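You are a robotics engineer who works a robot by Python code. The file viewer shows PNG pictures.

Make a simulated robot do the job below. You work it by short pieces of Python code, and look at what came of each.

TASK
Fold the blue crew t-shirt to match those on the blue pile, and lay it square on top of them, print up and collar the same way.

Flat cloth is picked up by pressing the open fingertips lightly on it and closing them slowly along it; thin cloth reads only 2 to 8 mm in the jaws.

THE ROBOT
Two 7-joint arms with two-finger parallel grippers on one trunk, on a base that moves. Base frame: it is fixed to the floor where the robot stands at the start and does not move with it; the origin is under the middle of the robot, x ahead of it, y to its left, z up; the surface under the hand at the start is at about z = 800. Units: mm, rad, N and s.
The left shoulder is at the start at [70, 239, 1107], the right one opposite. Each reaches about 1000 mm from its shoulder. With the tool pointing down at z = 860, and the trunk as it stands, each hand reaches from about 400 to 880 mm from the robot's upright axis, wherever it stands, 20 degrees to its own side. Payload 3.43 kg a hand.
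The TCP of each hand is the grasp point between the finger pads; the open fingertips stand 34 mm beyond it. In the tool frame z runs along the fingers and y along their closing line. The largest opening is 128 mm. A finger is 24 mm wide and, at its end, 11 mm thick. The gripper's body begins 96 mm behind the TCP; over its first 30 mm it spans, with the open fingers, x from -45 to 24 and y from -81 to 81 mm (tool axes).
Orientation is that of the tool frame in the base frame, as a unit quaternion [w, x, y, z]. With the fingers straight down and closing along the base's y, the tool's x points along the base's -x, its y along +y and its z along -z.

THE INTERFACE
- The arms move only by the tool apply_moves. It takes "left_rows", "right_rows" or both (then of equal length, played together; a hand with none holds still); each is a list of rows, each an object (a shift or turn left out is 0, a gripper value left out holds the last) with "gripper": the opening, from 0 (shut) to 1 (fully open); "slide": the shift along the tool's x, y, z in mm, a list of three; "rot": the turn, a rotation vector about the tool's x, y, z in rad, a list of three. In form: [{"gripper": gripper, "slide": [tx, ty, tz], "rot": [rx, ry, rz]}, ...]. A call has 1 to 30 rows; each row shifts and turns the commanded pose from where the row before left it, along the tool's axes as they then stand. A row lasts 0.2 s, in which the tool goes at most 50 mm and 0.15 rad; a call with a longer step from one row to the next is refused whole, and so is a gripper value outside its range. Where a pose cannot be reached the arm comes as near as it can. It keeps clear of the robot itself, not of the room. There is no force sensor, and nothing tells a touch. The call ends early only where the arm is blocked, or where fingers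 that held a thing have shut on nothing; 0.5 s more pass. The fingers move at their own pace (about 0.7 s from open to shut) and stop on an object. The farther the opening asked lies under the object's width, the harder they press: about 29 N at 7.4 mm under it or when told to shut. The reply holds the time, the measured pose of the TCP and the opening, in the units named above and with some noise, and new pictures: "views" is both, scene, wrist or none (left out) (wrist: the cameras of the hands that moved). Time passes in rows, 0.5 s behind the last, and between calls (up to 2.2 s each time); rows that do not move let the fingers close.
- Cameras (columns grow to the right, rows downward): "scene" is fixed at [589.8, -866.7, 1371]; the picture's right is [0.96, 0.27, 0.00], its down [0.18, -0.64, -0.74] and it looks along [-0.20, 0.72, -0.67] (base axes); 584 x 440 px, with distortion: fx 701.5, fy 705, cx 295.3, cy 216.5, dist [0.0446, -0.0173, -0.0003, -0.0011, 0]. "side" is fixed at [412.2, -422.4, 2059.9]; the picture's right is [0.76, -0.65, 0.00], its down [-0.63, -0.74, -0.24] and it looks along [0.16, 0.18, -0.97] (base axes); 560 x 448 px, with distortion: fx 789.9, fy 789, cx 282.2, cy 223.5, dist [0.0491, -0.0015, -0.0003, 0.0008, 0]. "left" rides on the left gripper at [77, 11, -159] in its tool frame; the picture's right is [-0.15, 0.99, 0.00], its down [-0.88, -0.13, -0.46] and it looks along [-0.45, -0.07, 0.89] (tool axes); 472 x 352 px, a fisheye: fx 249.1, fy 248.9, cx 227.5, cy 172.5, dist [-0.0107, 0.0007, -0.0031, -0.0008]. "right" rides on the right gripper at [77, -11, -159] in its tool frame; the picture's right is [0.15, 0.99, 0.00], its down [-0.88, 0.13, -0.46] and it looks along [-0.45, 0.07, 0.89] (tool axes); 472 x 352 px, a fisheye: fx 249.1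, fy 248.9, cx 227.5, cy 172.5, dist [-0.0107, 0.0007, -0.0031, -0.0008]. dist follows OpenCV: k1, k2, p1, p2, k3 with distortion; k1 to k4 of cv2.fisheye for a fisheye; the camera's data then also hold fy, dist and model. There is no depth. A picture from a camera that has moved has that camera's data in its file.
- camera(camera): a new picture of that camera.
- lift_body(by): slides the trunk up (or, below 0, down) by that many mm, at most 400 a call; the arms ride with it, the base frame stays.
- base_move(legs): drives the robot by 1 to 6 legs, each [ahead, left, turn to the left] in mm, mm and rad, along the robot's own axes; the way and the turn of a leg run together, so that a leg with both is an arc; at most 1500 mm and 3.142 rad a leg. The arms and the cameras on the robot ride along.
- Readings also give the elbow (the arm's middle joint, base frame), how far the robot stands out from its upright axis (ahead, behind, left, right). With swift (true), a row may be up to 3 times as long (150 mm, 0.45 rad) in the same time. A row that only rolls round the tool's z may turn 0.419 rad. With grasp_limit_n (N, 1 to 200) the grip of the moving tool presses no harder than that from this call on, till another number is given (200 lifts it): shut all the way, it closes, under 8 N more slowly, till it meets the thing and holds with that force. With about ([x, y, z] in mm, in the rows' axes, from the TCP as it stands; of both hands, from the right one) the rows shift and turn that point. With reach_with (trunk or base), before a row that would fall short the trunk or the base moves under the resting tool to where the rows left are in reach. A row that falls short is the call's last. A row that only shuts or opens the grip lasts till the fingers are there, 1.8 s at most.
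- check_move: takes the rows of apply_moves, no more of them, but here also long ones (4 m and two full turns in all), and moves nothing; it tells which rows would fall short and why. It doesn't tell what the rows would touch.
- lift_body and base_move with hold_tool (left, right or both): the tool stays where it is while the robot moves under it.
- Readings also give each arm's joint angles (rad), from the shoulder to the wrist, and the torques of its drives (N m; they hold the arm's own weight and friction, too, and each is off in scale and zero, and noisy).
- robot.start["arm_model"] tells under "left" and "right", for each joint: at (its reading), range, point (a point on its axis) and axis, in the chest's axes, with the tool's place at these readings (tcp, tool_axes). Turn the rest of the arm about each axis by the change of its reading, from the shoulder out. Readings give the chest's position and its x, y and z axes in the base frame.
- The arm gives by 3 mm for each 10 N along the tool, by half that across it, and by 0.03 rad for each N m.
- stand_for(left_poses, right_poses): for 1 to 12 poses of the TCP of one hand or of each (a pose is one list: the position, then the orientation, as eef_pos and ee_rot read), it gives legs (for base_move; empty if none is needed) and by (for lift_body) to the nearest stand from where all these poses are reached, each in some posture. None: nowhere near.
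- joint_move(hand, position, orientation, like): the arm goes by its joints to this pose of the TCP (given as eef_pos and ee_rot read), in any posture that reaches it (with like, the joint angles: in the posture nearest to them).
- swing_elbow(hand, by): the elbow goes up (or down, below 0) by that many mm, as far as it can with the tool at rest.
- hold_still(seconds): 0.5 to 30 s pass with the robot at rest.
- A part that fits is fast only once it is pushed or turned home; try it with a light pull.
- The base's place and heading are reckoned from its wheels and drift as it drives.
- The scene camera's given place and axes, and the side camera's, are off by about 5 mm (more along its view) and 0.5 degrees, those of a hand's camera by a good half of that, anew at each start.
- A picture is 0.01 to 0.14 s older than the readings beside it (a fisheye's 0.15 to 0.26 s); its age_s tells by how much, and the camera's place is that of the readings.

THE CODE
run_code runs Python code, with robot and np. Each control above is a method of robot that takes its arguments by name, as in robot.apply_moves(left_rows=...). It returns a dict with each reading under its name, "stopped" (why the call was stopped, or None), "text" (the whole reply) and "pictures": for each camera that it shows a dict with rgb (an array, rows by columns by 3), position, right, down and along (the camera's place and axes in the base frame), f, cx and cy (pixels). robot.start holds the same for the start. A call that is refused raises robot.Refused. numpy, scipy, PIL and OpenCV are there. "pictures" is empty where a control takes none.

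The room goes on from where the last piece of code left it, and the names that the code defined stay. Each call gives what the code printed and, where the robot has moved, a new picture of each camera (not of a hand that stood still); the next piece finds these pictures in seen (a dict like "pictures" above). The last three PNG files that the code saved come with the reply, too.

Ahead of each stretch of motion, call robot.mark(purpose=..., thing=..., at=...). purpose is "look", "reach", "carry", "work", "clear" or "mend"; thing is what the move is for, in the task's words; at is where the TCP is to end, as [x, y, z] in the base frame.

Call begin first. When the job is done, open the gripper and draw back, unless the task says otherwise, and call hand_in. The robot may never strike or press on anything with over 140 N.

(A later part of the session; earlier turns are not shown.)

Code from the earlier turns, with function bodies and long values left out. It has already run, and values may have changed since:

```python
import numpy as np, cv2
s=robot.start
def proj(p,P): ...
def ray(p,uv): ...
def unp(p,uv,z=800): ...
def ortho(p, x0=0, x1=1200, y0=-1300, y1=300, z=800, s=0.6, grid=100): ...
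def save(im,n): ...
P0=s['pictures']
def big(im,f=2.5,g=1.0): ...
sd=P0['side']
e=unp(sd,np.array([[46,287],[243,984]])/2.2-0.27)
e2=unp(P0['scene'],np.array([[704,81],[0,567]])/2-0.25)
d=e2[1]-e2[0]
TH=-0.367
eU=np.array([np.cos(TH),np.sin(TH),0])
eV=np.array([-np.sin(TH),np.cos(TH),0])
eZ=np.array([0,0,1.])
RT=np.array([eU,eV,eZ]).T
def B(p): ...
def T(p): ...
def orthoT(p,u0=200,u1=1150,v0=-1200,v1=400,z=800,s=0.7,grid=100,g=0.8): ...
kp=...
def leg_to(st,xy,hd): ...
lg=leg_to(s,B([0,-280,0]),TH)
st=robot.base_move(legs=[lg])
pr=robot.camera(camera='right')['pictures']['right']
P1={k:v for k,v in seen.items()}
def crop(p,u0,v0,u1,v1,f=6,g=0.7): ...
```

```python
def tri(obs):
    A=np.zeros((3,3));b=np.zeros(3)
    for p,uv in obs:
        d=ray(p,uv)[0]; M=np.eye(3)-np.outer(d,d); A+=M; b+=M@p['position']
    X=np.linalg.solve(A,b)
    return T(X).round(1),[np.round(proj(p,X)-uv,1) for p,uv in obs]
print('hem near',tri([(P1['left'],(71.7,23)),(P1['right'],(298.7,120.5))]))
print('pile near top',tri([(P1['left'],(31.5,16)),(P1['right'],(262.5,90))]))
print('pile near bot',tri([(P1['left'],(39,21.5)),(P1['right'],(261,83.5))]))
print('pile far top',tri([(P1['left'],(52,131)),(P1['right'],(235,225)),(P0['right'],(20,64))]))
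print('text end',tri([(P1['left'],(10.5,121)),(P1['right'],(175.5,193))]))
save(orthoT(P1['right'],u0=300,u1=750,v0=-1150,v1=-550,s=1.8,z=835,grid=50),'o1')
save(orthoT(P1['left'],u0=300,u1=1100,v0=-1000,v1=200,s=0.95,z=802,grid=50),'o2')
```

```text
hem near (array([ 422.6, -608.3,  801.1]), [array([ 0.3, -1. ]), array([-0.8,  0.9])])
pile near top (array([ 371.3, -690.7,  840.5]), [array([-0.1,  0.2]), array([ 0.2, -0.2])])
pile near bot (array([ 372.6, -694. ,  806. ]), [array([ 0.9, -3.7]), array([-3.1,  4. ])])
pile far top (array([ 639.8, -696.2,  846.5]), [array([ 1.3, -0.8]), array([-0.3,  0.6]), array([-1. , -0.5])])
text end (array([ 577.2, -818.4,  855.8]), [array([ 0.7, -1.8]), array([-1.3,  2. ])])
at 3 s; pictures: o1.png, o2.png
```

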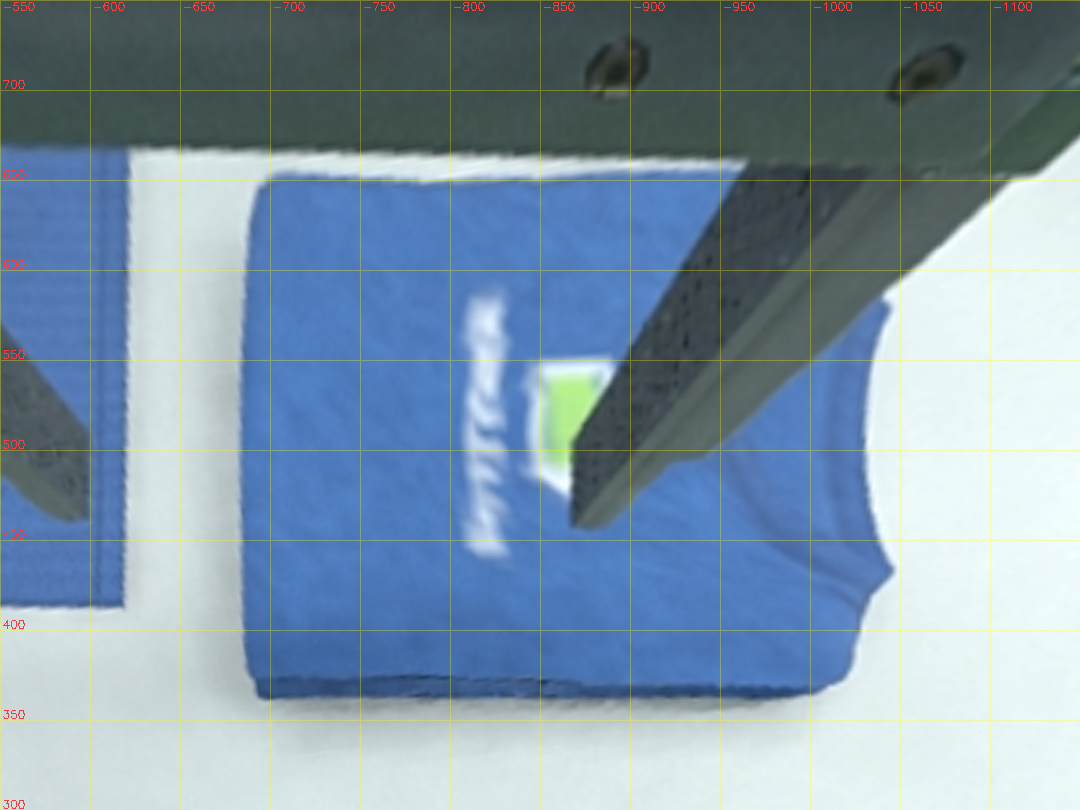

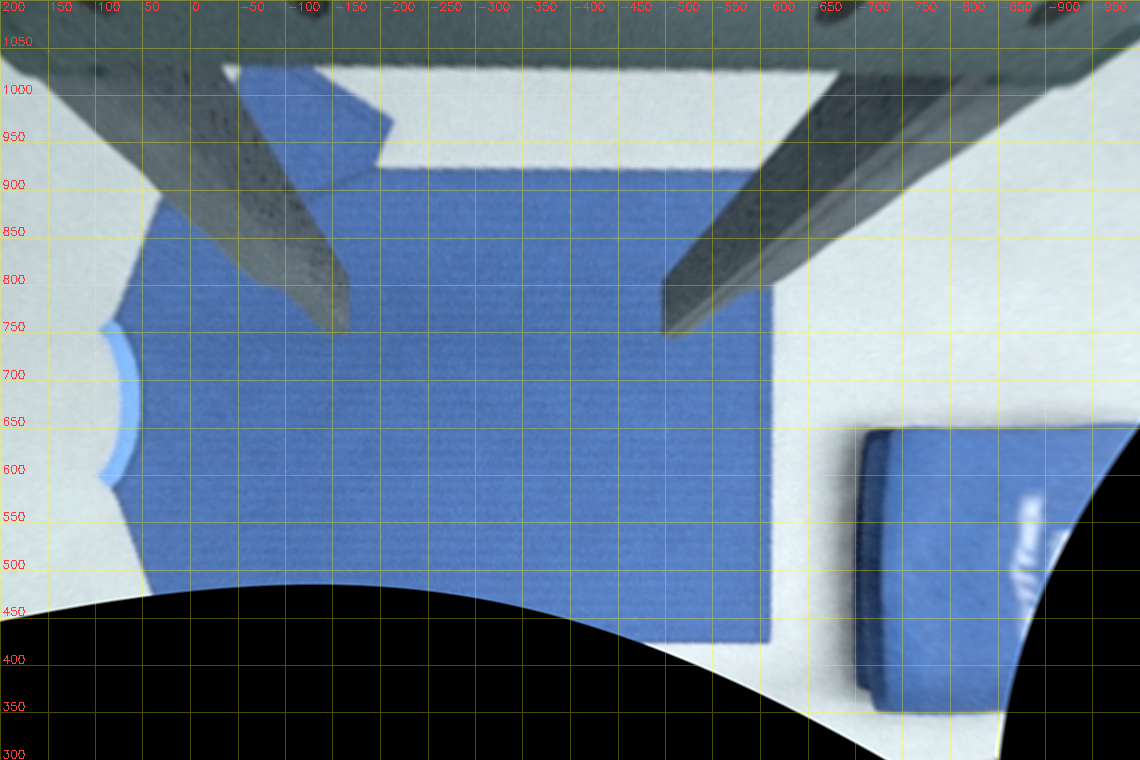

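```python
from scipy.spatial.transform import Rotation as Ro, Slerp
from scipy.optimize import least_squares
def q2R(q): return Ro.from_quat([q[1],q[2],q[3],q[0]]).as_matrix()
def R2q(R):
    q=Ro.from_matrix(R).as_quat(); return [float(q[3]),float(q[0]),float(q[1]),float(q[2])]
def ori(yaw,tx=0,ty=0):
    # table frame; yaw (deg) = direction of tool y from +U; tx,ty tilts (deg) about tool x, y
    a=np.radians(yaw); y=np.array([np.cos(a),np.sin(a),0]); z=np.array([0,0,-1.]); x=np.cross(y,z)
    return np.array([x,y,z]).T@Ro.from_euler('x',tx,degrees=True).as_matrix()@Ro.from_euler('y',ty,degrees=True).as_matrix()
def meas(st,h): return T(st[h+'_eef_pos']), RT.T@q2R(st[h+'_ee_rot'])
cmd={}; grip={'left':128.,'right':128.}
def sync(st,hs=('left','right')):
    for h in hs: cmd[h]=meas(st,h)
sync(st)
def tip(h): return cmd[h][0]+34*cmd[h][1][:,2]
def rows_from(h,poses):
    # poses: list of (tip position, R, gap mm) in the table frame
    p,R=cmd[h]; out=[]
    for t,R2,g in poses:
        p2=np.asarray(t,float)-34*R2[:,2]
        out.append({'slide':(R.T@(p2-p)).tolist(),'rot':Ro.from_matrix(R.T@R2).as_rotvec().tolist(),'gripper':float(np.clip(g/128,0,1))})
        p,R=p2,R2
    return out,(p,R)
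def ease(n):
    t=np.arange(1,n+1)/n; return 0.35*t+0.65*(t*t*(3-2*t))
def path(h,pts,R1,g1,n,start=None,rs=(0,1)):
    # bezier through control points pts (last = goal) from the commanded tip
    t0,R0,g0=start if start else (tip(h),cmd[h][1],grip[h])
    C=np.array([t0]+[np.array(p,float) for p in pts]); sl=Slerp([0,1],Ro.from_matrix([R0,R1])); out=[]
    for e in ease(n):
        c=C.copy()
        while len(c)>1: c=c[:-1]*(1-e)+c[1:]*e
        f=float(np.clip((e-rs[0])/(rs[1]-rs[0]),0,1))
        out.append((c[0],sl(f).as_matrix(),g0+(g1-g0)*min(1,e*1.3)))
    return out
def rep(st):
    for h in ('left','right'):
        p,R=meas(st,h); t=p+34*R[:,2]
        print(h,'tip',t.round(1),'err',(t-tip(h)).round(1),'rot err',np.degrees(Ro.from_matrix(R@cmd[h][1].T).as_rotvec()).round(1),'gap',st[h+'_finger_gap'],'q',st[h+'_joint angles'],'tau',st[h+'_joint torques'],'elbow',T(st[h+'_elbow']).round(0))
    print('t',st['t'],'stopped',st['stopped'],'chest',T(st['chest position']).round(0))
def chk(L=None,R=None):
    kw={}
    if L: kw['left_rows']=rows_from('left',L)[0]
    if R: kw['right_rows']=rows_from('right',R)[0]
    for k,v in kw.items(): print(k,'max step',round(max(np.linalg.norm(r['slide']) for r in v),1),round(max(np.linalg.norm(r['rot']) for r in v),3))
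    print(robot.check_move(**kw)['text'])
def go(L=None,R=None,**k):
    global st
    kw={};new={}
    for h,P in (('left',L),('right',R)):
        if P: kw[h+'_rows'],new[h]=rows_from(h,P)
    st=robot.apply_moves(**kw,**k)
    for h,P in (('left',L),('right',R)):
        if P: cmd[h]=new[h]; grip[h]=P[-1][2]
    rep(st)
    if st['stopped']: print(st['text'])
    return st
AM=s['arm_model']
def fk(h,q):
    m=AM[h]; R=np.eye(3); t=np.zeros(3); pts=[]
    for i in range(7):
        pt=np.array(m['point'][i]); pts.append(R@pt+t)
        a=np.array(m['axis'][i]); Ri=Ro.from_rotvec(a/np.linalg.norm(a)*(q[i]-m['at'][i])).as_matrix()
        t=t+R@(pt-Ri@pt); R=R@Ri
    return R@np.array(m['tcp'])+t,R@np.array(m['tool_axes']).T,np.array(pts)
def ik(h,t,R,base,q0):
    # base=(U,V,heading rel. table,chest z)
    Rb=Ro.from_euler('z',base[2]).as_matrix(); o=np.array([base[0],base[1],base[3]])
    p=Rb.T@(np.array(t)-34*R[:,2]-o); Rc=Rb.T@R; rg=np.array(AM[h]['range']); q0=np.clip(q0,rg[:,0]+.06,rg[:,1]-.06)
    def f(q):
        a,b,_=fk(h,q); return np.r_[a-p,300*Ro.from_matrix(b.T@Rc).as_rotvec(),1.0*(q-q0)]
    r=least_squares(f,q0,bounds=(rg[:,0]+.05,rg[:,1]-.05)); return r.x,np.linalg.norm(r.fun[:6]),fk(h,r.x)[2]@Rb.T+o
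for h in cmd: print(h,tip(h).round(1),cmd[h][1].round(3), fk(h,st[h+'_joint angles'])[0].round(1))
L=path('left',[[480,-120,1000],[325,-95,960],[325,-95,860]],ori(32),50,18)
R=path('right',[[440,-640,980],[442,-592,940],[442,-592,860]],ori(180),50,18)
chk(L,R)
chk(L+[([325,-95,800],ori(32),50),([534,-95,1010],ori(0),0),([743,-95,810],ori(-32,0),0)],R+[([442,-592,800],ori(180),50),([534,-592,900],ori(180),0),([630,-592,810],ori(180),0)])
```

```text
left [ 659.  -315.7 1088.3] [[-1.     0.011 -0.002]
 [ 0.011  1.     0.002]
 [ 0.002  0.002 -1.   ]] [649.7 -17.4  20.8]
right [ 402.1 -744.2 1045.6] [[-1.     0.011 -0.004]
 [ 0.011  1.     0.001]
 [ 0.004  0.001 -1.   ]] [ 398.5 -449.   -22. ]
left_rows max step 41.3 0.073
right_rows max step 19.2 0.116
left hand would fall short: row 12, 13, 14, 15, 16, 17 (row 12: joint 4 at its end (1 is at the shoulder); short by 7.0 mm and 0.017 rad; the last pose is in reach with the trunk moved by -200.0 mm; with reach_with the robot looks for a place from which the rows are in reach)
right hand would fall short: row 12, 13, 14, 15, 16, 17, 18 (row 12: joint 1, 7 at its end (1 is at the shoulder); short by 14.0 mm and 0.122 rad; another posture of the arm reaches the last pose; with reach_with the robot looks for a place from which the rows are in reach)
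left_rows max step 296.3 0.559
right_rows max step 135.9 0.116
left hand would fall short: row 12, 13, 14, 15, 16, 17, 18, 19, 20, 21 (row 12: joint 4 at its end (1 is at the shoulder); short by 7.0 mm and 0.017 rad; another posture of the arm reaches the last pose; with reach_with the robot looks for a place from which the rows are in reach)
right hand would fall short: row 12, 13, 14, 15, 16, 17, 18, 19, 20, 21 (row 12: joint 1, 7 at its end (1 is at the shoulder); short by 14.0 mm and 0.122 rad; another posture of the arm reaches the last pose; with reach_with the robot looks for a place from which the rows are in reach)
at 3 s; pictures: scene, side
```

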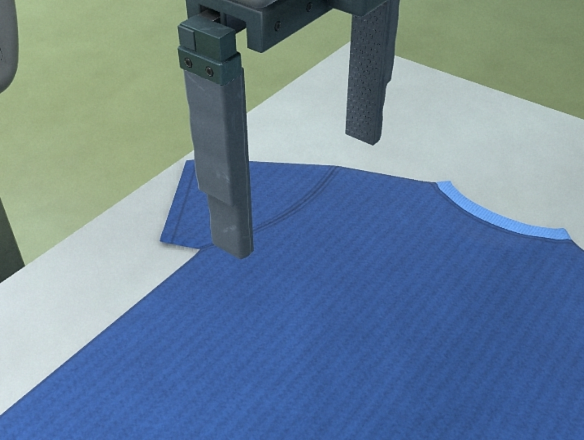

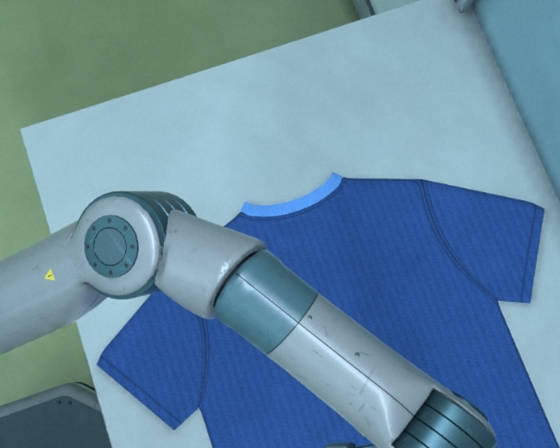

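```python
np.set_printoptions(suppress=True,linewidth=200)
def simik(h,poses,base,q0,every=3):
    q=np.array(q0)
    for i,(t,R,g) in enumerate(poses):
        q,e,pts=ik(h,t,R,base,q)
        if i%every==every-1 or i==len(poses)-1: print(h,np.round(t),'q',q.round(2),'err',round(e,1),'elbow',pts[3].round(0))
    return q
def chain(h,segs):
    out=[];start=None
    for pts,R,g,n in segs:
        out+=path(h,pts,R,g,n,start=start); start=out[-1]
    return out
L=chain('left',[([[480,-120,1000],[325,-95,960],[325,-95,860]],ori(212),50,21),([[325,-95,800]],ori(212),50,3),([[325,-95,1080],[743,-95,1080],[743,-95,810]],ori(148),0,15)])
R=chain('right',[([[440,-640,980],[442,-592,940],[442,-592,860]],ori(0),50,21),([[442,-592,800]],ori(0),50,3),([[442,-592,930],[630,-592,930],[630,-592,810]],ori(0),0,15)])
for dz in (120,):
    simik('left',L,(5,-287,-0.011,1106+dz),st['left_joint angles'])
    simik('right',R,(5,-287,-0.011,1106+dz),st['right_joint angles'])
chk(L[:21],R[:21])
f=lambda t,R:(B(np.array(t)-34*R[:,2]).tolist()+R2q(RT@R))
print(robot.stand_for(left_poses=[f([325,-95,800],ori(212)),f([360,-95,900],ori(200)),f([534,-95,1010],ori(180)),f([743,-95,810],ori(148))],right_poses=[f([442,-592,800],ori(0)),f([630,-592,810],ori(0))])['text'])
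```

```text
left [ 613. -269. 1067.] q [ 1.92  0.28 -1.8   1.55 -1.23  1.46 -1.74] err 0.0 elbow [ 472.   37. 1363.]
left [ 541. -206. 1034.] q [ 1.95  0.46 -1.87  1.91 -1.28  1.36 -1.29] err 0.0 elbow [ 448.  112. 1367.]
left [ 462. -152.  997.] q [ 1.98  0.61 -1.95  2.23 -1.38  1.27 -0.75] err 0.0 elbow [ 419.  170. 1362.]
left [ 393. -117.  959.] q [ 1.96  0.69 -2.03  2.46 -1.53  1.22 -0.17] err 0.5 elbow [ 405.  200. 1345.]
left [ 348. -101.  921.] q [ 2.05  0.59 -2.32  2.46 -1.58  0.98  0.21] err 36.2 elbow [ 414.  170. 1376.]
left [328. -96. 885.] q [ 1.93  0.59 -2.34  2.46 -1.71  0.98  0.58] err 46.5 elbow [ 430.  168. 1337.]
left [325. -95. 860.] q [ 1.81  0.62 -2.3   2.46 -1.82  1.05  0.81] err 43.5 elbow [ 434.  178. 1293.]
left [325. -95. 800.] q [ 1.6   0.64 -2.28  2.46 -2.08  1.13  0.91] err 23.1 elbow [ 434.  188. 1217.]
left [347. -95. 900.] q [ 1.94  0.64 -2.27  2.46 -1.67  1.05  0.57] err 35.5 elbow [ 418.  187. 1336.]
left [454. -95. 996.] q [ 2.16  0.69 -2.2   2.29 -1.35  1.12 -0.01] err 0.0 elbow [ 375.  203. 1405.]
left [614. -95. 998.] q [ 2.01  0.58 -2.12  1.75 -1.24  1.23 -0.7 ] err 0.0 elbow [ 420.  163. 1370.]
left [721. -95. 906.] q [ 1.76  0.43 -2.1   1.3  -1.26  1.2  -1.21] err 0.0 elbow [ 472.  104. 1287.]
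left [743. -95. 810.] q [ 1.59  0.36 -2.1   1.11 -1.3   1.12 -1.44] err 0.0 elbow [ 486.   76. 1218.]
right [ 411. -719. 1029.] q [-0.32  1.99  0.26  2.24 -1.29  1.27 -2.26] err 0.0 elbow [ 151. -913. 1392.]
right [ 423. -681. 1004.] q [-0.48  2.11  0.32  2.27 -1.31  1.11 -1.93] err 0.0 elbow [ 197. -888. 1417.]
right [ 433. -645.  974.] q [-0.63  2.23  0.36  2.29 -1.37  0.96 -1.53] err 0.0 elbow [ 248. -858. 1431.]
right [ 439. -616.  942.] q [-0.75  2.33  0.38  2.3  -1.44  0.85 -1.11] err 0.0 elbow [ 293. -829. 1431.]
right [ 441. -600.  909.] q [-0.85  2.39  0.39  2.29 -1.54  0.78 -0.72] err 0.0 elbow [ 327. -810. 1418.]
right [ 442. -593.  880.] q [-0.94  2.41  0.41  2.28 -1.64  0.75 -0.41] err 0.0 elbow [ 348. -803. 1398.]
right [ 442. -592.  860.] q [-1.    2.42  0.42  2.27 -1.7   0.74 -0.23] err 0.0 elbow [ 359. -802. 1382.]
right [ 442. -592.  800.] q [-1.1   2.52  0.31  2.22 -1.87  0.58 -0.08] err 6.0 elbow [ 394. -771. 1361.]
right [ 452. -592.  846.] q [-1.    2.51  0.33  2.23 -1.7   0.61 -0.22] err 0.0 elbow [ 379. -771. 1394.]
right [ 500. -592.  891.] q [-0.93  2.5   0.41  2.11 -1.41  0.71 -0.49] err 0.0 elbow [ 366. -773. 1413.]
right [ 572. -592.  893.] q [-1.04  2.52  0.53  1.87 -1.26  0.82 -0.69] err 0.0 elbow [ 387. -766. 1386.]
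right [ 620. -592.  853.] q [-1.1   2.52  0.53  1.76 -1.24  0.76 -0.78] err 29.9 elbow [ 397. -766. 1365.]
right [ 630. -592.  810.] q [-1.1   2.52  0.45  1.79 -1.26  0.64 -0.78] err 61.1 elbow [ 396. -768. 1363.]
left_rows max step 35.4 0.135
right_rows max step 16.4 0.098
left hand would fall short: row 14, 15, 16, 17, 18, 19, 21 (row 14: joint 4 at its end (1 is at the shoulder); short by 6.0 mm and 0.035 rad; the last pose is in reach with the trunk moved by -200.0 mm; with reach_with the robot looks for a place from which the rows are in reach)
legs: [[75.0, 225.0, 0.0]]
by: 0.0
at 3 s; pictures: scene, side
```

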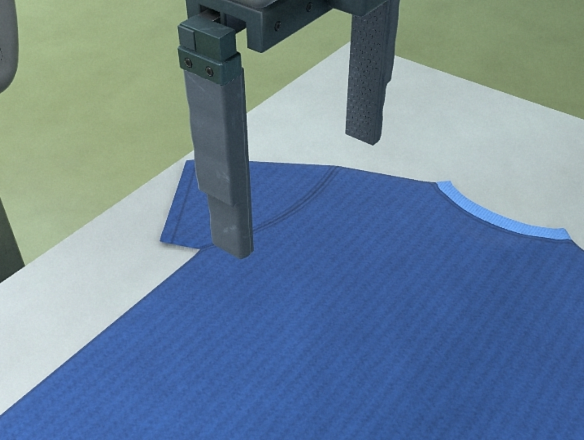

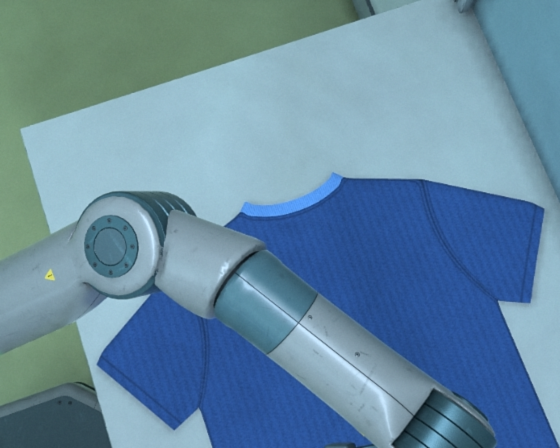

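```python
robot.mark(purpose='reach',thing='blue crew t-shirt',at=B([325,-95,875]).tolist())
st=robot.lift_body(by=230,hold_tool='both'); rep(st); sync(st)
L=chain('left',[([[480,-120,1000],[325,-95,900],[325,-95,840]],ori(212),50,21),([[325,-95,800]],ori(212),50,2),([[335,-95,1070],[733,-95,1070],[743,-95,810]],ori(148),0,7)])
R=chain('right',[([[440,-640,980],[442,-592,920],[442,-592,840]],ori(0),50,21),([[442,-592,800]],ori(0),50,2),([[442,-592,930],[630,-592,930],[630,-592,810]],ori(0,0),0,7)])
chk(L,R)
simik('left',L,(5,-287,-0.011,1336),st['left_joint angles'])
simik('right',R,(5,-287,-0.011,1336),st['right_joint angles'])
```

```text
left tip [ 659.3 -316.2 1087.3] err [ 0.3 -0.5 -1. ] rot err [-0.   0.  -0.1] gap 128.0 q [1.775, 0.15, -1.84, 1.36, -1.321, 1.386, -1.983] tau [41.49, 0.45, 10.64, -2.14, 0.16, -0.05, 0.26] elbow [ 496.  -20. 1414.]
right tip [ 402.4 -744.6 1045. ] err [ 0.3 -0.4 -0.6] rot err [0. 0. 0.] gap 128.0 q [-0.438, 1.883, 0.171, 2.258, -1.522, 1.175, -2.37] tau [9.96, 19.59, 6.94, -1.99, 0.14, 0.1, 0.05] elbow [ 151. -933. 1446.]
t 6.8 stopped None chest [   7. -289. 1335.]
left_rows max step 114.0 0.21
right_rows max step 52.5 0.098
right hand would fall short: row 16, 17, 18, 19, 20, 21, 22, 23, 24, 25, 26, 27, 28, 29, 30 (row 16: joint 1, 2 at its end (1 is at the shoulder); short by 5.0 mm and 0.017 rad; another posture of the arm reaches the last pose; with reach_with the robot looks for a place from which the rows are in reach)
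left [ 614. -269. 1065.] q [ 1.78  0.27 -1.89  1.59 -1.37  1.31 -1.7 ] err 0.0 elbow [ 489.   34. 1414.]
left [ 542. -207. 1026.] q [ 1.78  0.44 -1.97  1.92 -1.48  1.22 -1.22] err 0.0 elbow [ 470.  104. 1409.]
left [ 462. -152.  978.] q [ 1.73  0.58 -2.05  2.2  -1.69  1.18 -0.65] err 0.0 elbow [ 449.  159. 1381.]
left [ 393. -117.  929.] q [ 1.59  0.67 -2.09  2.38 -1.94  1.22 -0.1 ] err 0.0 elbow [ 430.  194. 1327.]
left [ 348. -101.  887.] q [ 1.42  0.72 -2.09  2.45 -2.14  1.29  0.35] err 0.0 elbow [ 410.  212. 1269.]
left [328. -96. 856.] q [ 1.29  0.75 -2.07  2.45 -2.25  1.33  0.65] err 0.0 elbow [ 393.  220. 1228.]
left [325. -95. 840.] q [ 1.22  0.76 -2.04  2.42 -2.29  1.34  0.82] err 0.0 elbow [ 384.  223. 1209.]
left [336. -95. 864.] q [ 1.29  0.76 -2.04  2.44 -2.22  1.33  0.72] err 0.0 elbow [ 391.  224. 1232.]
left [591. -95. 997.] q [ 1.61  0.67 -1.82  1.83 -1.6   1.35 -0.51] err 0.0 elbow [ 431.  193. 1343.]
left [743. -95. 810.] q [ 1.3   0.33 -1.82  0.9  -1.57  1.15 -1.51] err 0.0 elbow [ 474.   57. 1217.]
right [ 411. -719. 1028.] q [-0.62  1.98  0.25  2.25 -1.55  1.05 -2.16] err 0.0 elbow [ 193. -916. 1464.]
right [ 423. -682. 1001.] q [-0.81  2.1   0.35  2.26 -1.61  0.94 -1.78] err 0.0 elbow [ 249. -891. 1471.]
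right [ 433. -645.  967.] q [-0.99  2.21  0.44  2.25 -1.71  0.86 -1.34] err 0.0 elbow [ 303. -864. 1459.]
right [ 439. -616.  929.] q [-1.1   2.35  0.42  2.22 -1.81  0.74 -0.88] err 0.0 elbow [ 354. -825. 1452.]
right [ 441. -600.  892.] q [-1.1   2.52  0.26  2.2  -1.91  0.52 -0.43] err 16.6 elbow [ 394. -773. 1470.]
right [ 442. -593.  860.] q [-1.1   2.52  0.22  2.2  -1.97  0.46 -0.18] err 46.0 elbow [ 393. -774. 1469.]
right [ 442. -592.  840.] q [-1.1   2.52  0.19  2.19 -2.    0.42 -0.03] err 63.7 elbow [ 393. -774. 1469.]
right [ 446. -592.  831.] q [-1.1   2.52  0.18  2.18 -2.    0.41 -0.04] err 72.2 elbow [ 393. -775. 1468.]
right [ 562. -592.  896.] q [-1.1   2.52  0.38  1.93 -1.44  0.56 -0.58] err 47.9 elbow [ 395. -770. 1472.]
right [ 630. -592.  810.] q [-1.1   2.52  0.29  1.86 -1.38  0.41 -0.69] err 140.9 elbow [ 394. -772. 1470.]
at 7 s; pictures: scene, side
```

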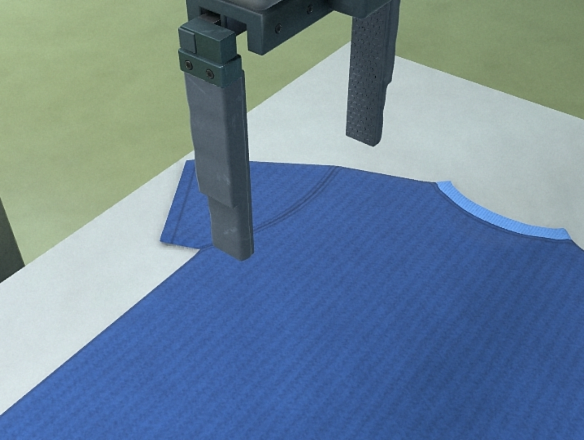

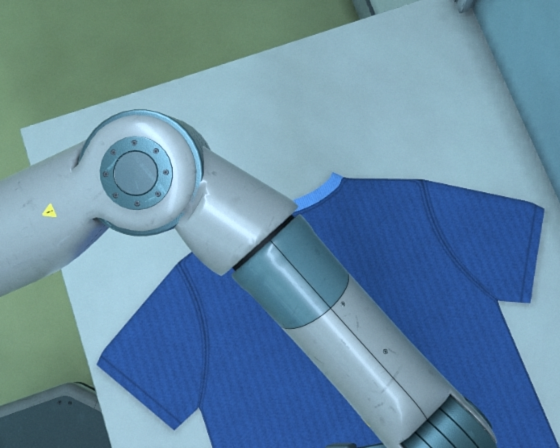

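```python
rng=np.random.default_rng(0); base=(7,-289,-0.011,1335); qn=np.array(st['right_joint angles'])
rg=np.array(AM['right']['range']); sols=[]
for i in range(60):
    q0=rng.uniform(rg[:,0],rg[:,1])
    q,e,pts=ik('right',[442,-592,880],ori(0),base,q0)
    if e<1: sols.append((np.abs(q-qn).max(),q,pts[3],np.minimum(q-rg[:,0],rg[:,1]-q).min()))
sols.sort(key=lambda a:a[0])
for a in sols: print(round(a[0],2),a[1].round(2),a[2].round(0),round(a[3],2))
```

```text
1.62 [ 0.35  0.75 -0.52  2.18 -2.24  1.96 -0.75] [ 206. -809. 1042.] 0.05
1.62 [ 0.35  0.75 -0.52  2.18 -2.24  1.96 -0.75] [ 206. -809. 1042.] 0.05
1.65 [ 0.37  0.77 -0.56  2.18 -2.22  1.93 -0.72] [ 209. -816. 1050.] 0.08
1.65 [ 0.38  0.78 -0.57  2.18 -2.21  1.92 -0.72] [ 210. -818. 1052.] 0.08
1.68 [ 0.41  0.81 -0.62  2.18 -2.19  1.88 -0.69] [ 215. -828. 1065.] 0.13
1.78 [ 0.55  0.92 -0.84  2.18 -2.12  1.74 -0.59] [ 233. -855. 1111.] 0.27
1.84 [ 0.68  0.98 -1.03  2.18 -2.07  1.64 -0.53] [ 247. -868. 1144.] 0.34
1.84 [ 0.69  0.98 -1.04  2.18 -2.07  1.63 -0.53] [ 248. -869. 1145.] 0.34
1.98 [ 1.17  1.04 -1.65  2.18 -1.99  1.35 -0.39] [ 292. -882. 1238.] 0.34
2.22 [ 1.48  0.99 -2.05  2.18 -1.95  1.15 -0.3 ] [ 324. -872. 1298.] 0.34
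2.37 [ 1.58  0.95 -2.19  2.18 -1.94  1.07 -0.26] [ 337. -864. 1321.] 0.34
2.57 [ 1.72  0.88 -2.39  2.18 -1.93  0.94 -0.21] [ 358. -846. 1357.] 0.17
2.69 [ 1.8   0.82 -2.52  2.18 -1.93  0.85 -0.16] [ 373. -830. 1380.] 0.05
4.77 [ 0.35  0.75 -0.52  2.18  0.9  -1.96  2.4 ] [ 206. -809. 1042.] 0.05
4.77 [ 0.35  0.75 -0.52  2.18  0.9  -1.96  2.4 ] [ 206. -809. 1042.] 0.05
5.02 [ 0.79  1.01 -1.17  2.18  1.09 -1.56  2.65] [ 258. -875. 1168.] 0.34
5.05 [ 0.88  1.02 -1.29  2.18  1.11 -1.51  2.68] [ 266. -879. 1185.] 0.32
5.07 [ 0.96  1.03 -1.39  2.18  1.12 -1.46  2.7 ] [ 273. -881. 1200.] 0.3
5.14 [ 1.21  1.03 -1.71  2.18  1.16 -1.32  2.77] [ 296. -882. 1247.] 0.23
5.14 [ 1.24  1.03 -1.74  2.18  1.16 -1.3   2.77] [ 299. -881. 1252.] 0.23
5.19 [ 1.4   1.01 -1.95  2.18  1.18 -1.2   2.82] [ 315. -876. 1282.] 0.18
5.27 [ 1.64  0.93 -2.27  2.18  1.2  -1.02  2.9 ] [ 345. -858. 1335.] 0.1
5.29 [ 1.69  0.89 -2.36  2.18  1.21 -0.97  2.92] [ 354. -850. 1350.] 0.08
5.3 [ 1.72  0.88 -2.39  2.18  1.21 -0.95  2.93] [ 357. -847. 1356.] 0.07
5.32 [ 1.75  0.86 -2.44  2.18  1.21 -0.91  2.95] [ 363. -840. 1366.] 0.05
at 7 s; pictures: none, as the robot has not moved
```

```python
like=[1.17,1.04,-1.65,2.18,-1.99,1.35,-0.39]
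Rr=ori(0); tp=np.array([442,-592,910.]); p=B(tp-34*Rr[:,2])
robot.mark(purpose='reach',thing='blue crew t-shirt',at=p.tolist())
st=robot.joint_move(hand='right',position=p.tolist(),orientation=R2q(RT@Rr),like=like)
cmd['right']=(tp-34*Rr[:,2],Rr); rep(st)
pr=robot.camera(camera='right')['pictures']['right']; P2r=pr
L=path('left',[[480,-120,1000],[325,-95,900],[325,-95,840]],ori(212),50,21)
R=path('right',[[442,-592,840]],ori(0),50,21)
chk(L,R)
save(orthoT(pr,u0=300,u1=600,v0=-750,v1=-450,s=2.5,z=802,grid=50),'o1')
```

```text
left tip [ 659.2 -316.2 1087.9] err [-0.1 -0.   0.6] rot err [0. 0. 0.] gap 128.0 q [1.775, 0.148, -1.84, 1.361, -1.323, 1.384, -1.979] tau [42.6, 0.62, 10.05, -1.52, 0.12, 0.06, 0.33] elbow [ 496.  -20. 1415.]
right tip [ 441.8 -592.1  909.6] err [-0.2 -0.1 -0.4] rot err [ 0.3 -0.1 -0.1] gap 128.0 q [1.176, 1.059, -1.574, 2.229, -1.943, 1.412, -0.384] tau [14.35, 7.54, 7.07, 2.24, 0.01, -0.03, 0.13] elbow [ 284. -887. 1245.]
t 12.4 stopped None chest [   7. -288. 1336.]
left_rows max step 36.7 0.135
right_rows max step 4.4 0.0
every row is in reach
at 12 s; pictures: scene, right, side, o1.png
```

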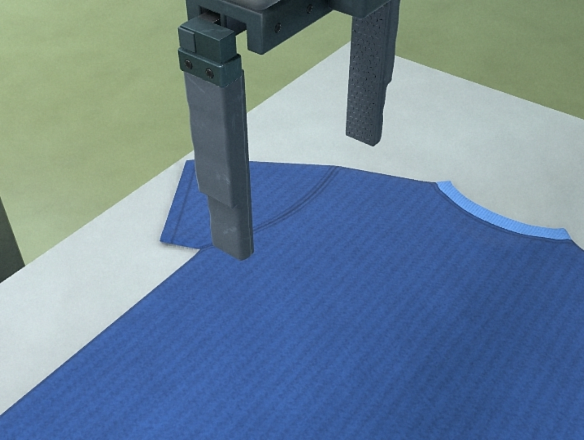

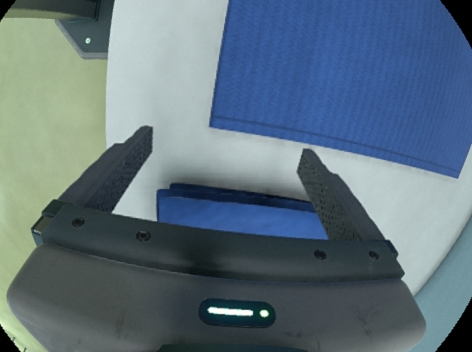

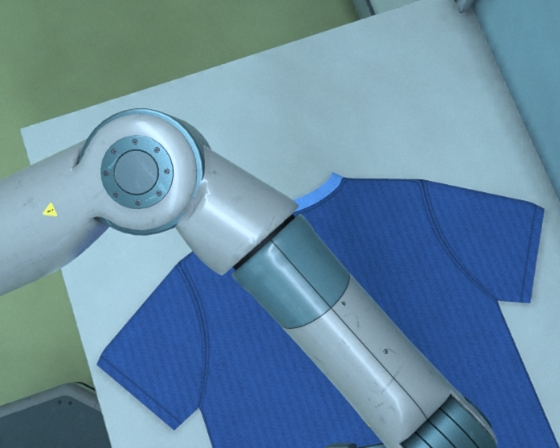

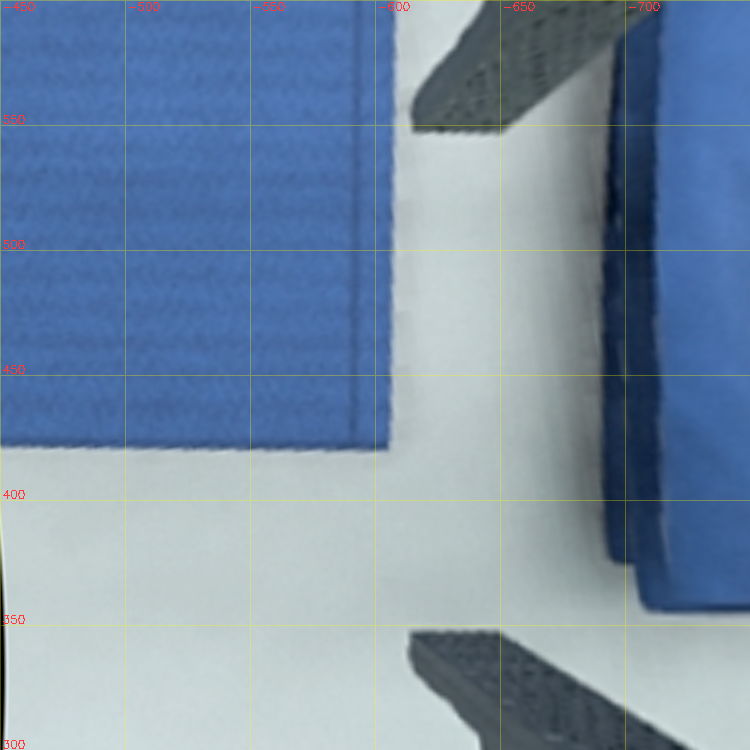

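```python
L=path('left',[[480,-120,1000],[336,-91,900],[336,-91,832]],ori(212),50,21)
R=path('right',[[449,-589,832]],ori(0),50,21)
robot.mark(purpose='reach',thing='blue crew t-shirt',at=B([336,-91,866]).tolist())
go(L,R)
pl=robot.camera(camera='left')['pictures']['left']; pr=robot.camera(camera='right')['pictures']['right']; P3l,P3r=pl,pr
save(np.hstack([orthoT(pl,u0=250,u1=500,v0=-250,v1=0,s=2.4,z=802,grid=50),orthoT(pr,u0=350,u1=600,v0=-720,v1=-470,s=2.4,z=802,grid=50)]),'o1')
save(big(pl['rgb'],2.2,0.8),'o2');save(big(pr['rgb'],2.2,0.8),'o3')
```

```text
left tip [334.5 -89.9 833.6] err [-1.5  1.1  1.6] rot err [-0.1  0.  -0.3] gap 50.1 q [1.25, 0.768, -2.08, 2.405, -2.297, 1.295, 0.801] tau [25.18, 3.54, 6.03, 8.39, -0.15, 0.02, 0.41] elbow [ 385.  226. 1217.]
right tip [ 448.7 -587.9  832.1] err [-0.3  1.1  0.1] rot err [ 0.3 -0.1 -0.1] gap 50.1 q [1.054, 0.997, -1.618, 2.094, -2.068, 1.304, -0.412] tau [15.42, 8.69, 6.79, 2.9, 0.08, 0.02, 0.1] elbow [ 290. -871. 1206.]
t 17.8 stopped None chest [   6. -287. 1335.]
at 18 s; pictures: scene, right, left, side, o1.png, o2.png, o3.png
```

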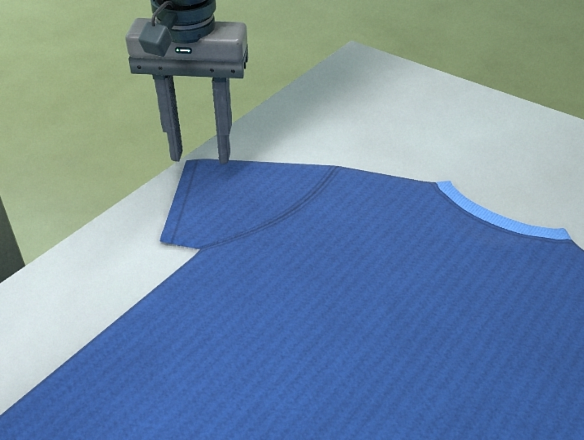

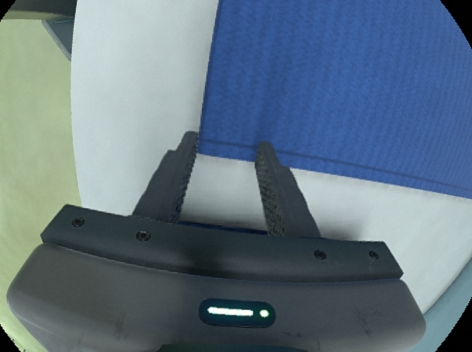

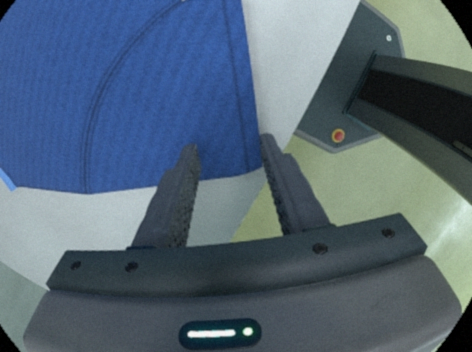

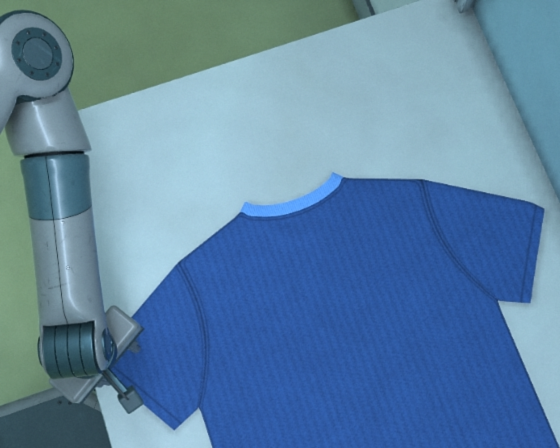

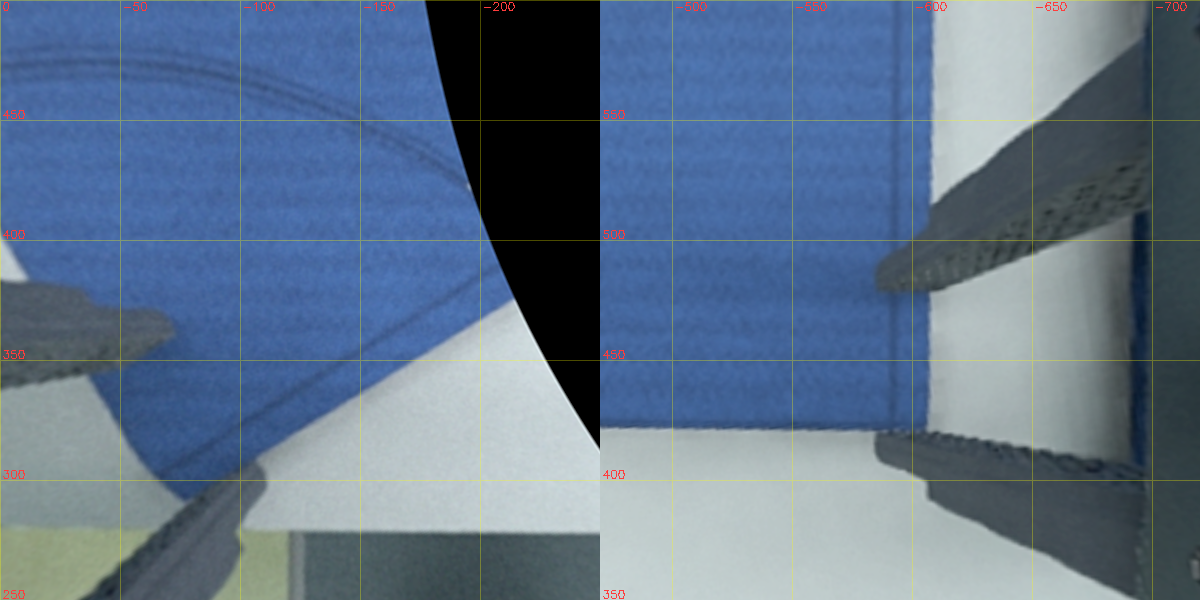

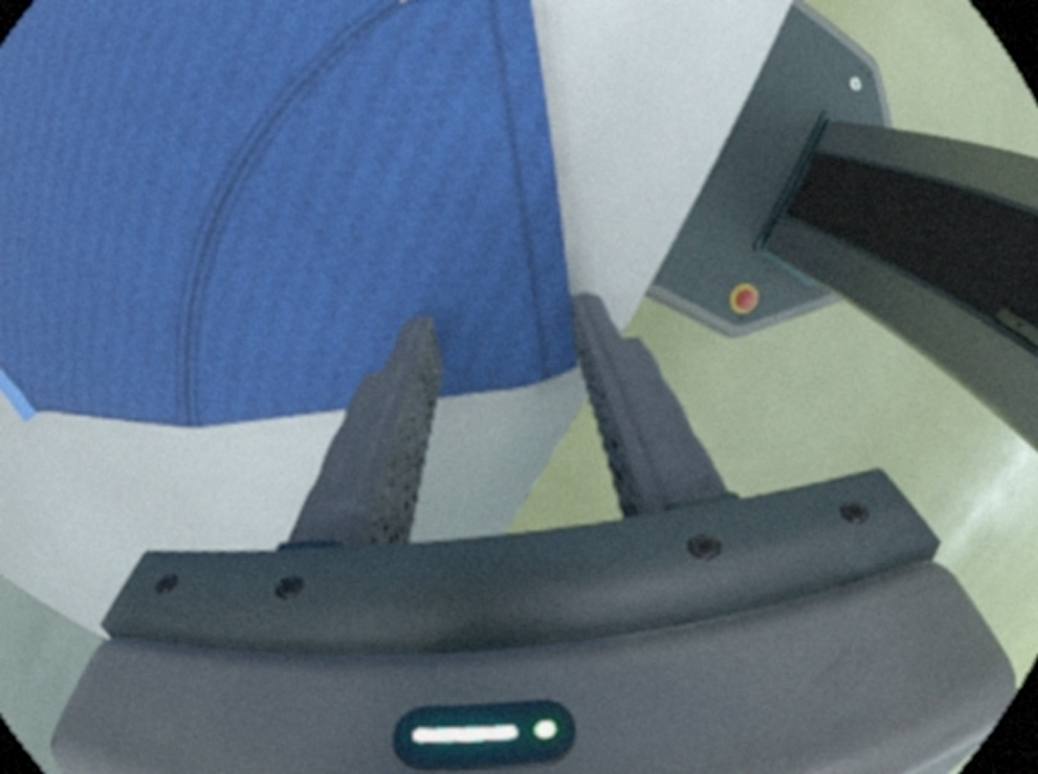

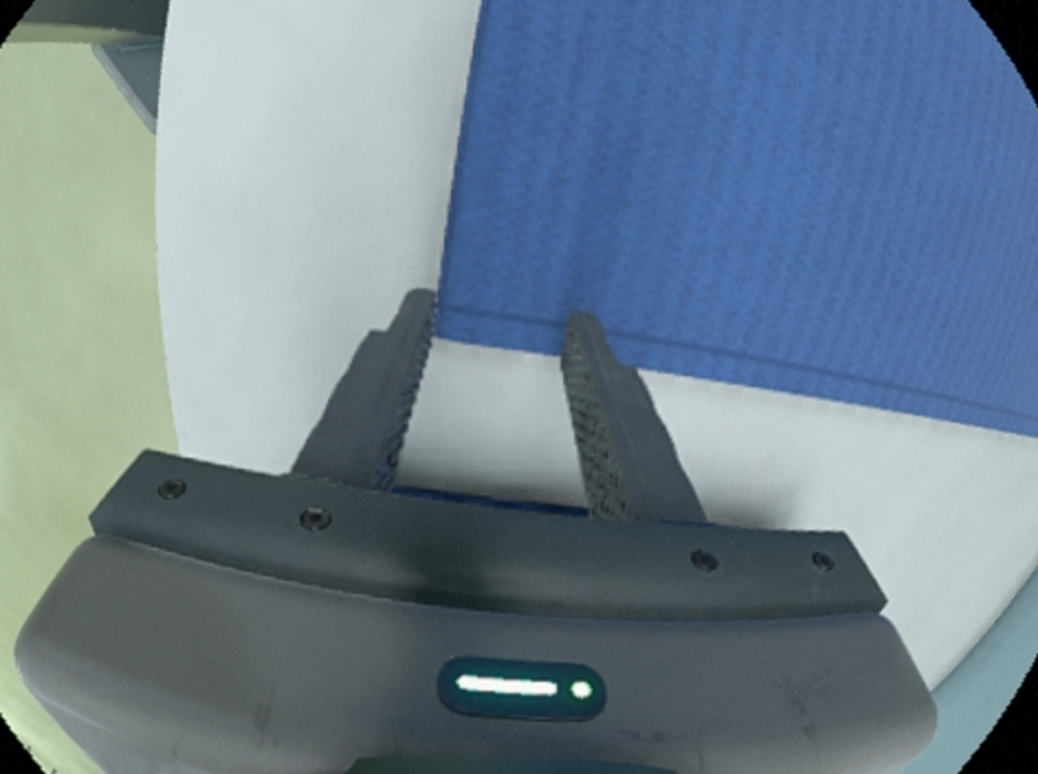

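```python
robot.mark(purpose='reach',thing='blue crew t-shirt',at=B([338,-92,834]).tolist())
go(path('left',[[338,-92,806],[338,-92,798.5]],ori(212),50,6),path('right',[[450,-590,806],[450,-590,799.5]],ori(0),50,6))
def cams(hs=('left','right')): return [robot.camera(camera=h)['pictures'][h] for h in hs]
pl,pr=cams()
save(np.hstack([crop(pl,150,90,310,250,3.7),crop(pr,150,90,310,250,3.7)]),'o1')
```

```text
left tip [336.5 -91.  802.6] err [-1.5  1.   4.1] rot err [-0.1  0.  -0.3] gap 50.1 q [1.19, 0.754, -2.087, 2.332, -2.347, 1.258, 0.778] tau [20.92, 2.81, 3.84, 6.35, 0.14, -0.09, 0.27] elbow [ 381.  221. 1198.]
right tip [ 449.7 -589.2  802.1] err [-0.3  0.8  2.6] rot err [ 0.2 -0.1 -0.1] gap 50.1 q [1.025, 0.974, -1.653, 2.037, -2.11, 1.246, -0.419] tau [13.25, 7.64, 5.68, 2.2, 0.11, -0.2, 0.12] elbow [ 292. -866. 1195.]
t 19.2 stopped None chest [   6. -287. 1336.]
at 19 s; pictures: scene, right, left, side, o1.png
```

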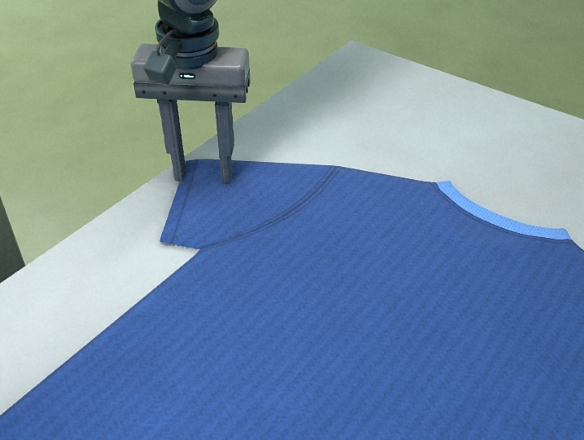

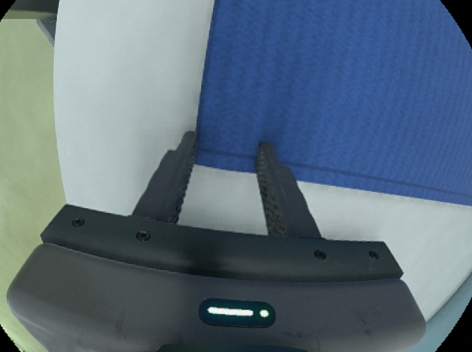

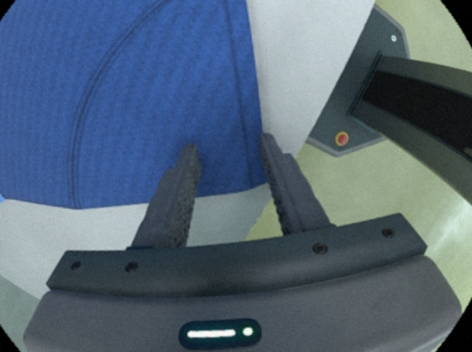

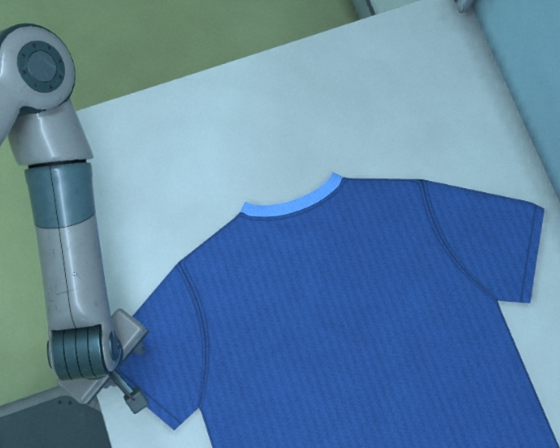

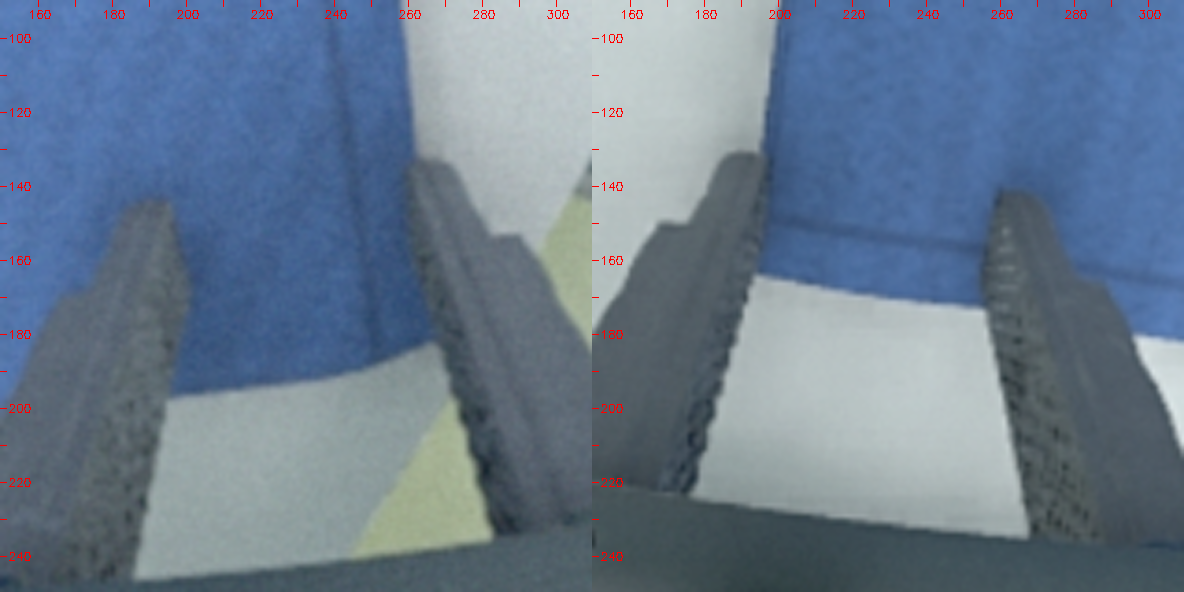

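```python
def pinch(h,n,dz=0.5,steps=10,shift=None):
    t0=tip(h); g0=grip[h]; R=cmd[h][1]; out=[]; n=np.array([n[0],n[1],0.]); 
    sh=(g0-5)/2 if shift is None else shift
    for i in range(1,steps+1):
        f=i/steps; out.append((t0+n*sh*f+np.array([0,0,dz*min(1,3*f)]),R,g0*(1-f)))
    return out+[out[-1]]
robot.mark(purpose='reach',thing='blue crew t-shirt',at=B([357,-80,834]).tolist())
go(pinch('left',(0.848,0.53)),pinch('right',(1,0)))
pl,pr=cams()
save(np.hstack([crop(pl,150,90,310,250,3.7),crop(pr,150,90,310,250,3.7)]),'o1')
save(crop(robot.camera(camera='scene')['pictures']['scene'],130,100,330,280,5),'o2')
```

```text
left tip [355.3 -79.5 802.6] err [-1.8  0.6  3.6] rot err [-0.4  0.  -0.2] gap 5.3 q [1.227, 0.78, -2.098, 2.29, -2.307, 1.204, 0.717] tau [24.0, 4.49, 4.55, 4.31, -0.23, 0.25, 0.2] elbow [ 379.  230. 1213.]
right tip [ 472.8 -589.   802.2] err [0.3 1.  2.2] rot err [-0.1  0.1 -0.2] gap 5.6 q [1.042, 0.941, -1.641, 1.967, -2.073, 1.251, -0.461] tau [15.47, 7.52, 6.0, 1.32, -0.23, -0.18, 0.09] elbow [ 304. -856. 1195.]
t 21.8 stopped None chest [   5. -287. 1337.]
at 22 s; pictures: scene, right, left, side, o1.png, o2.png
```

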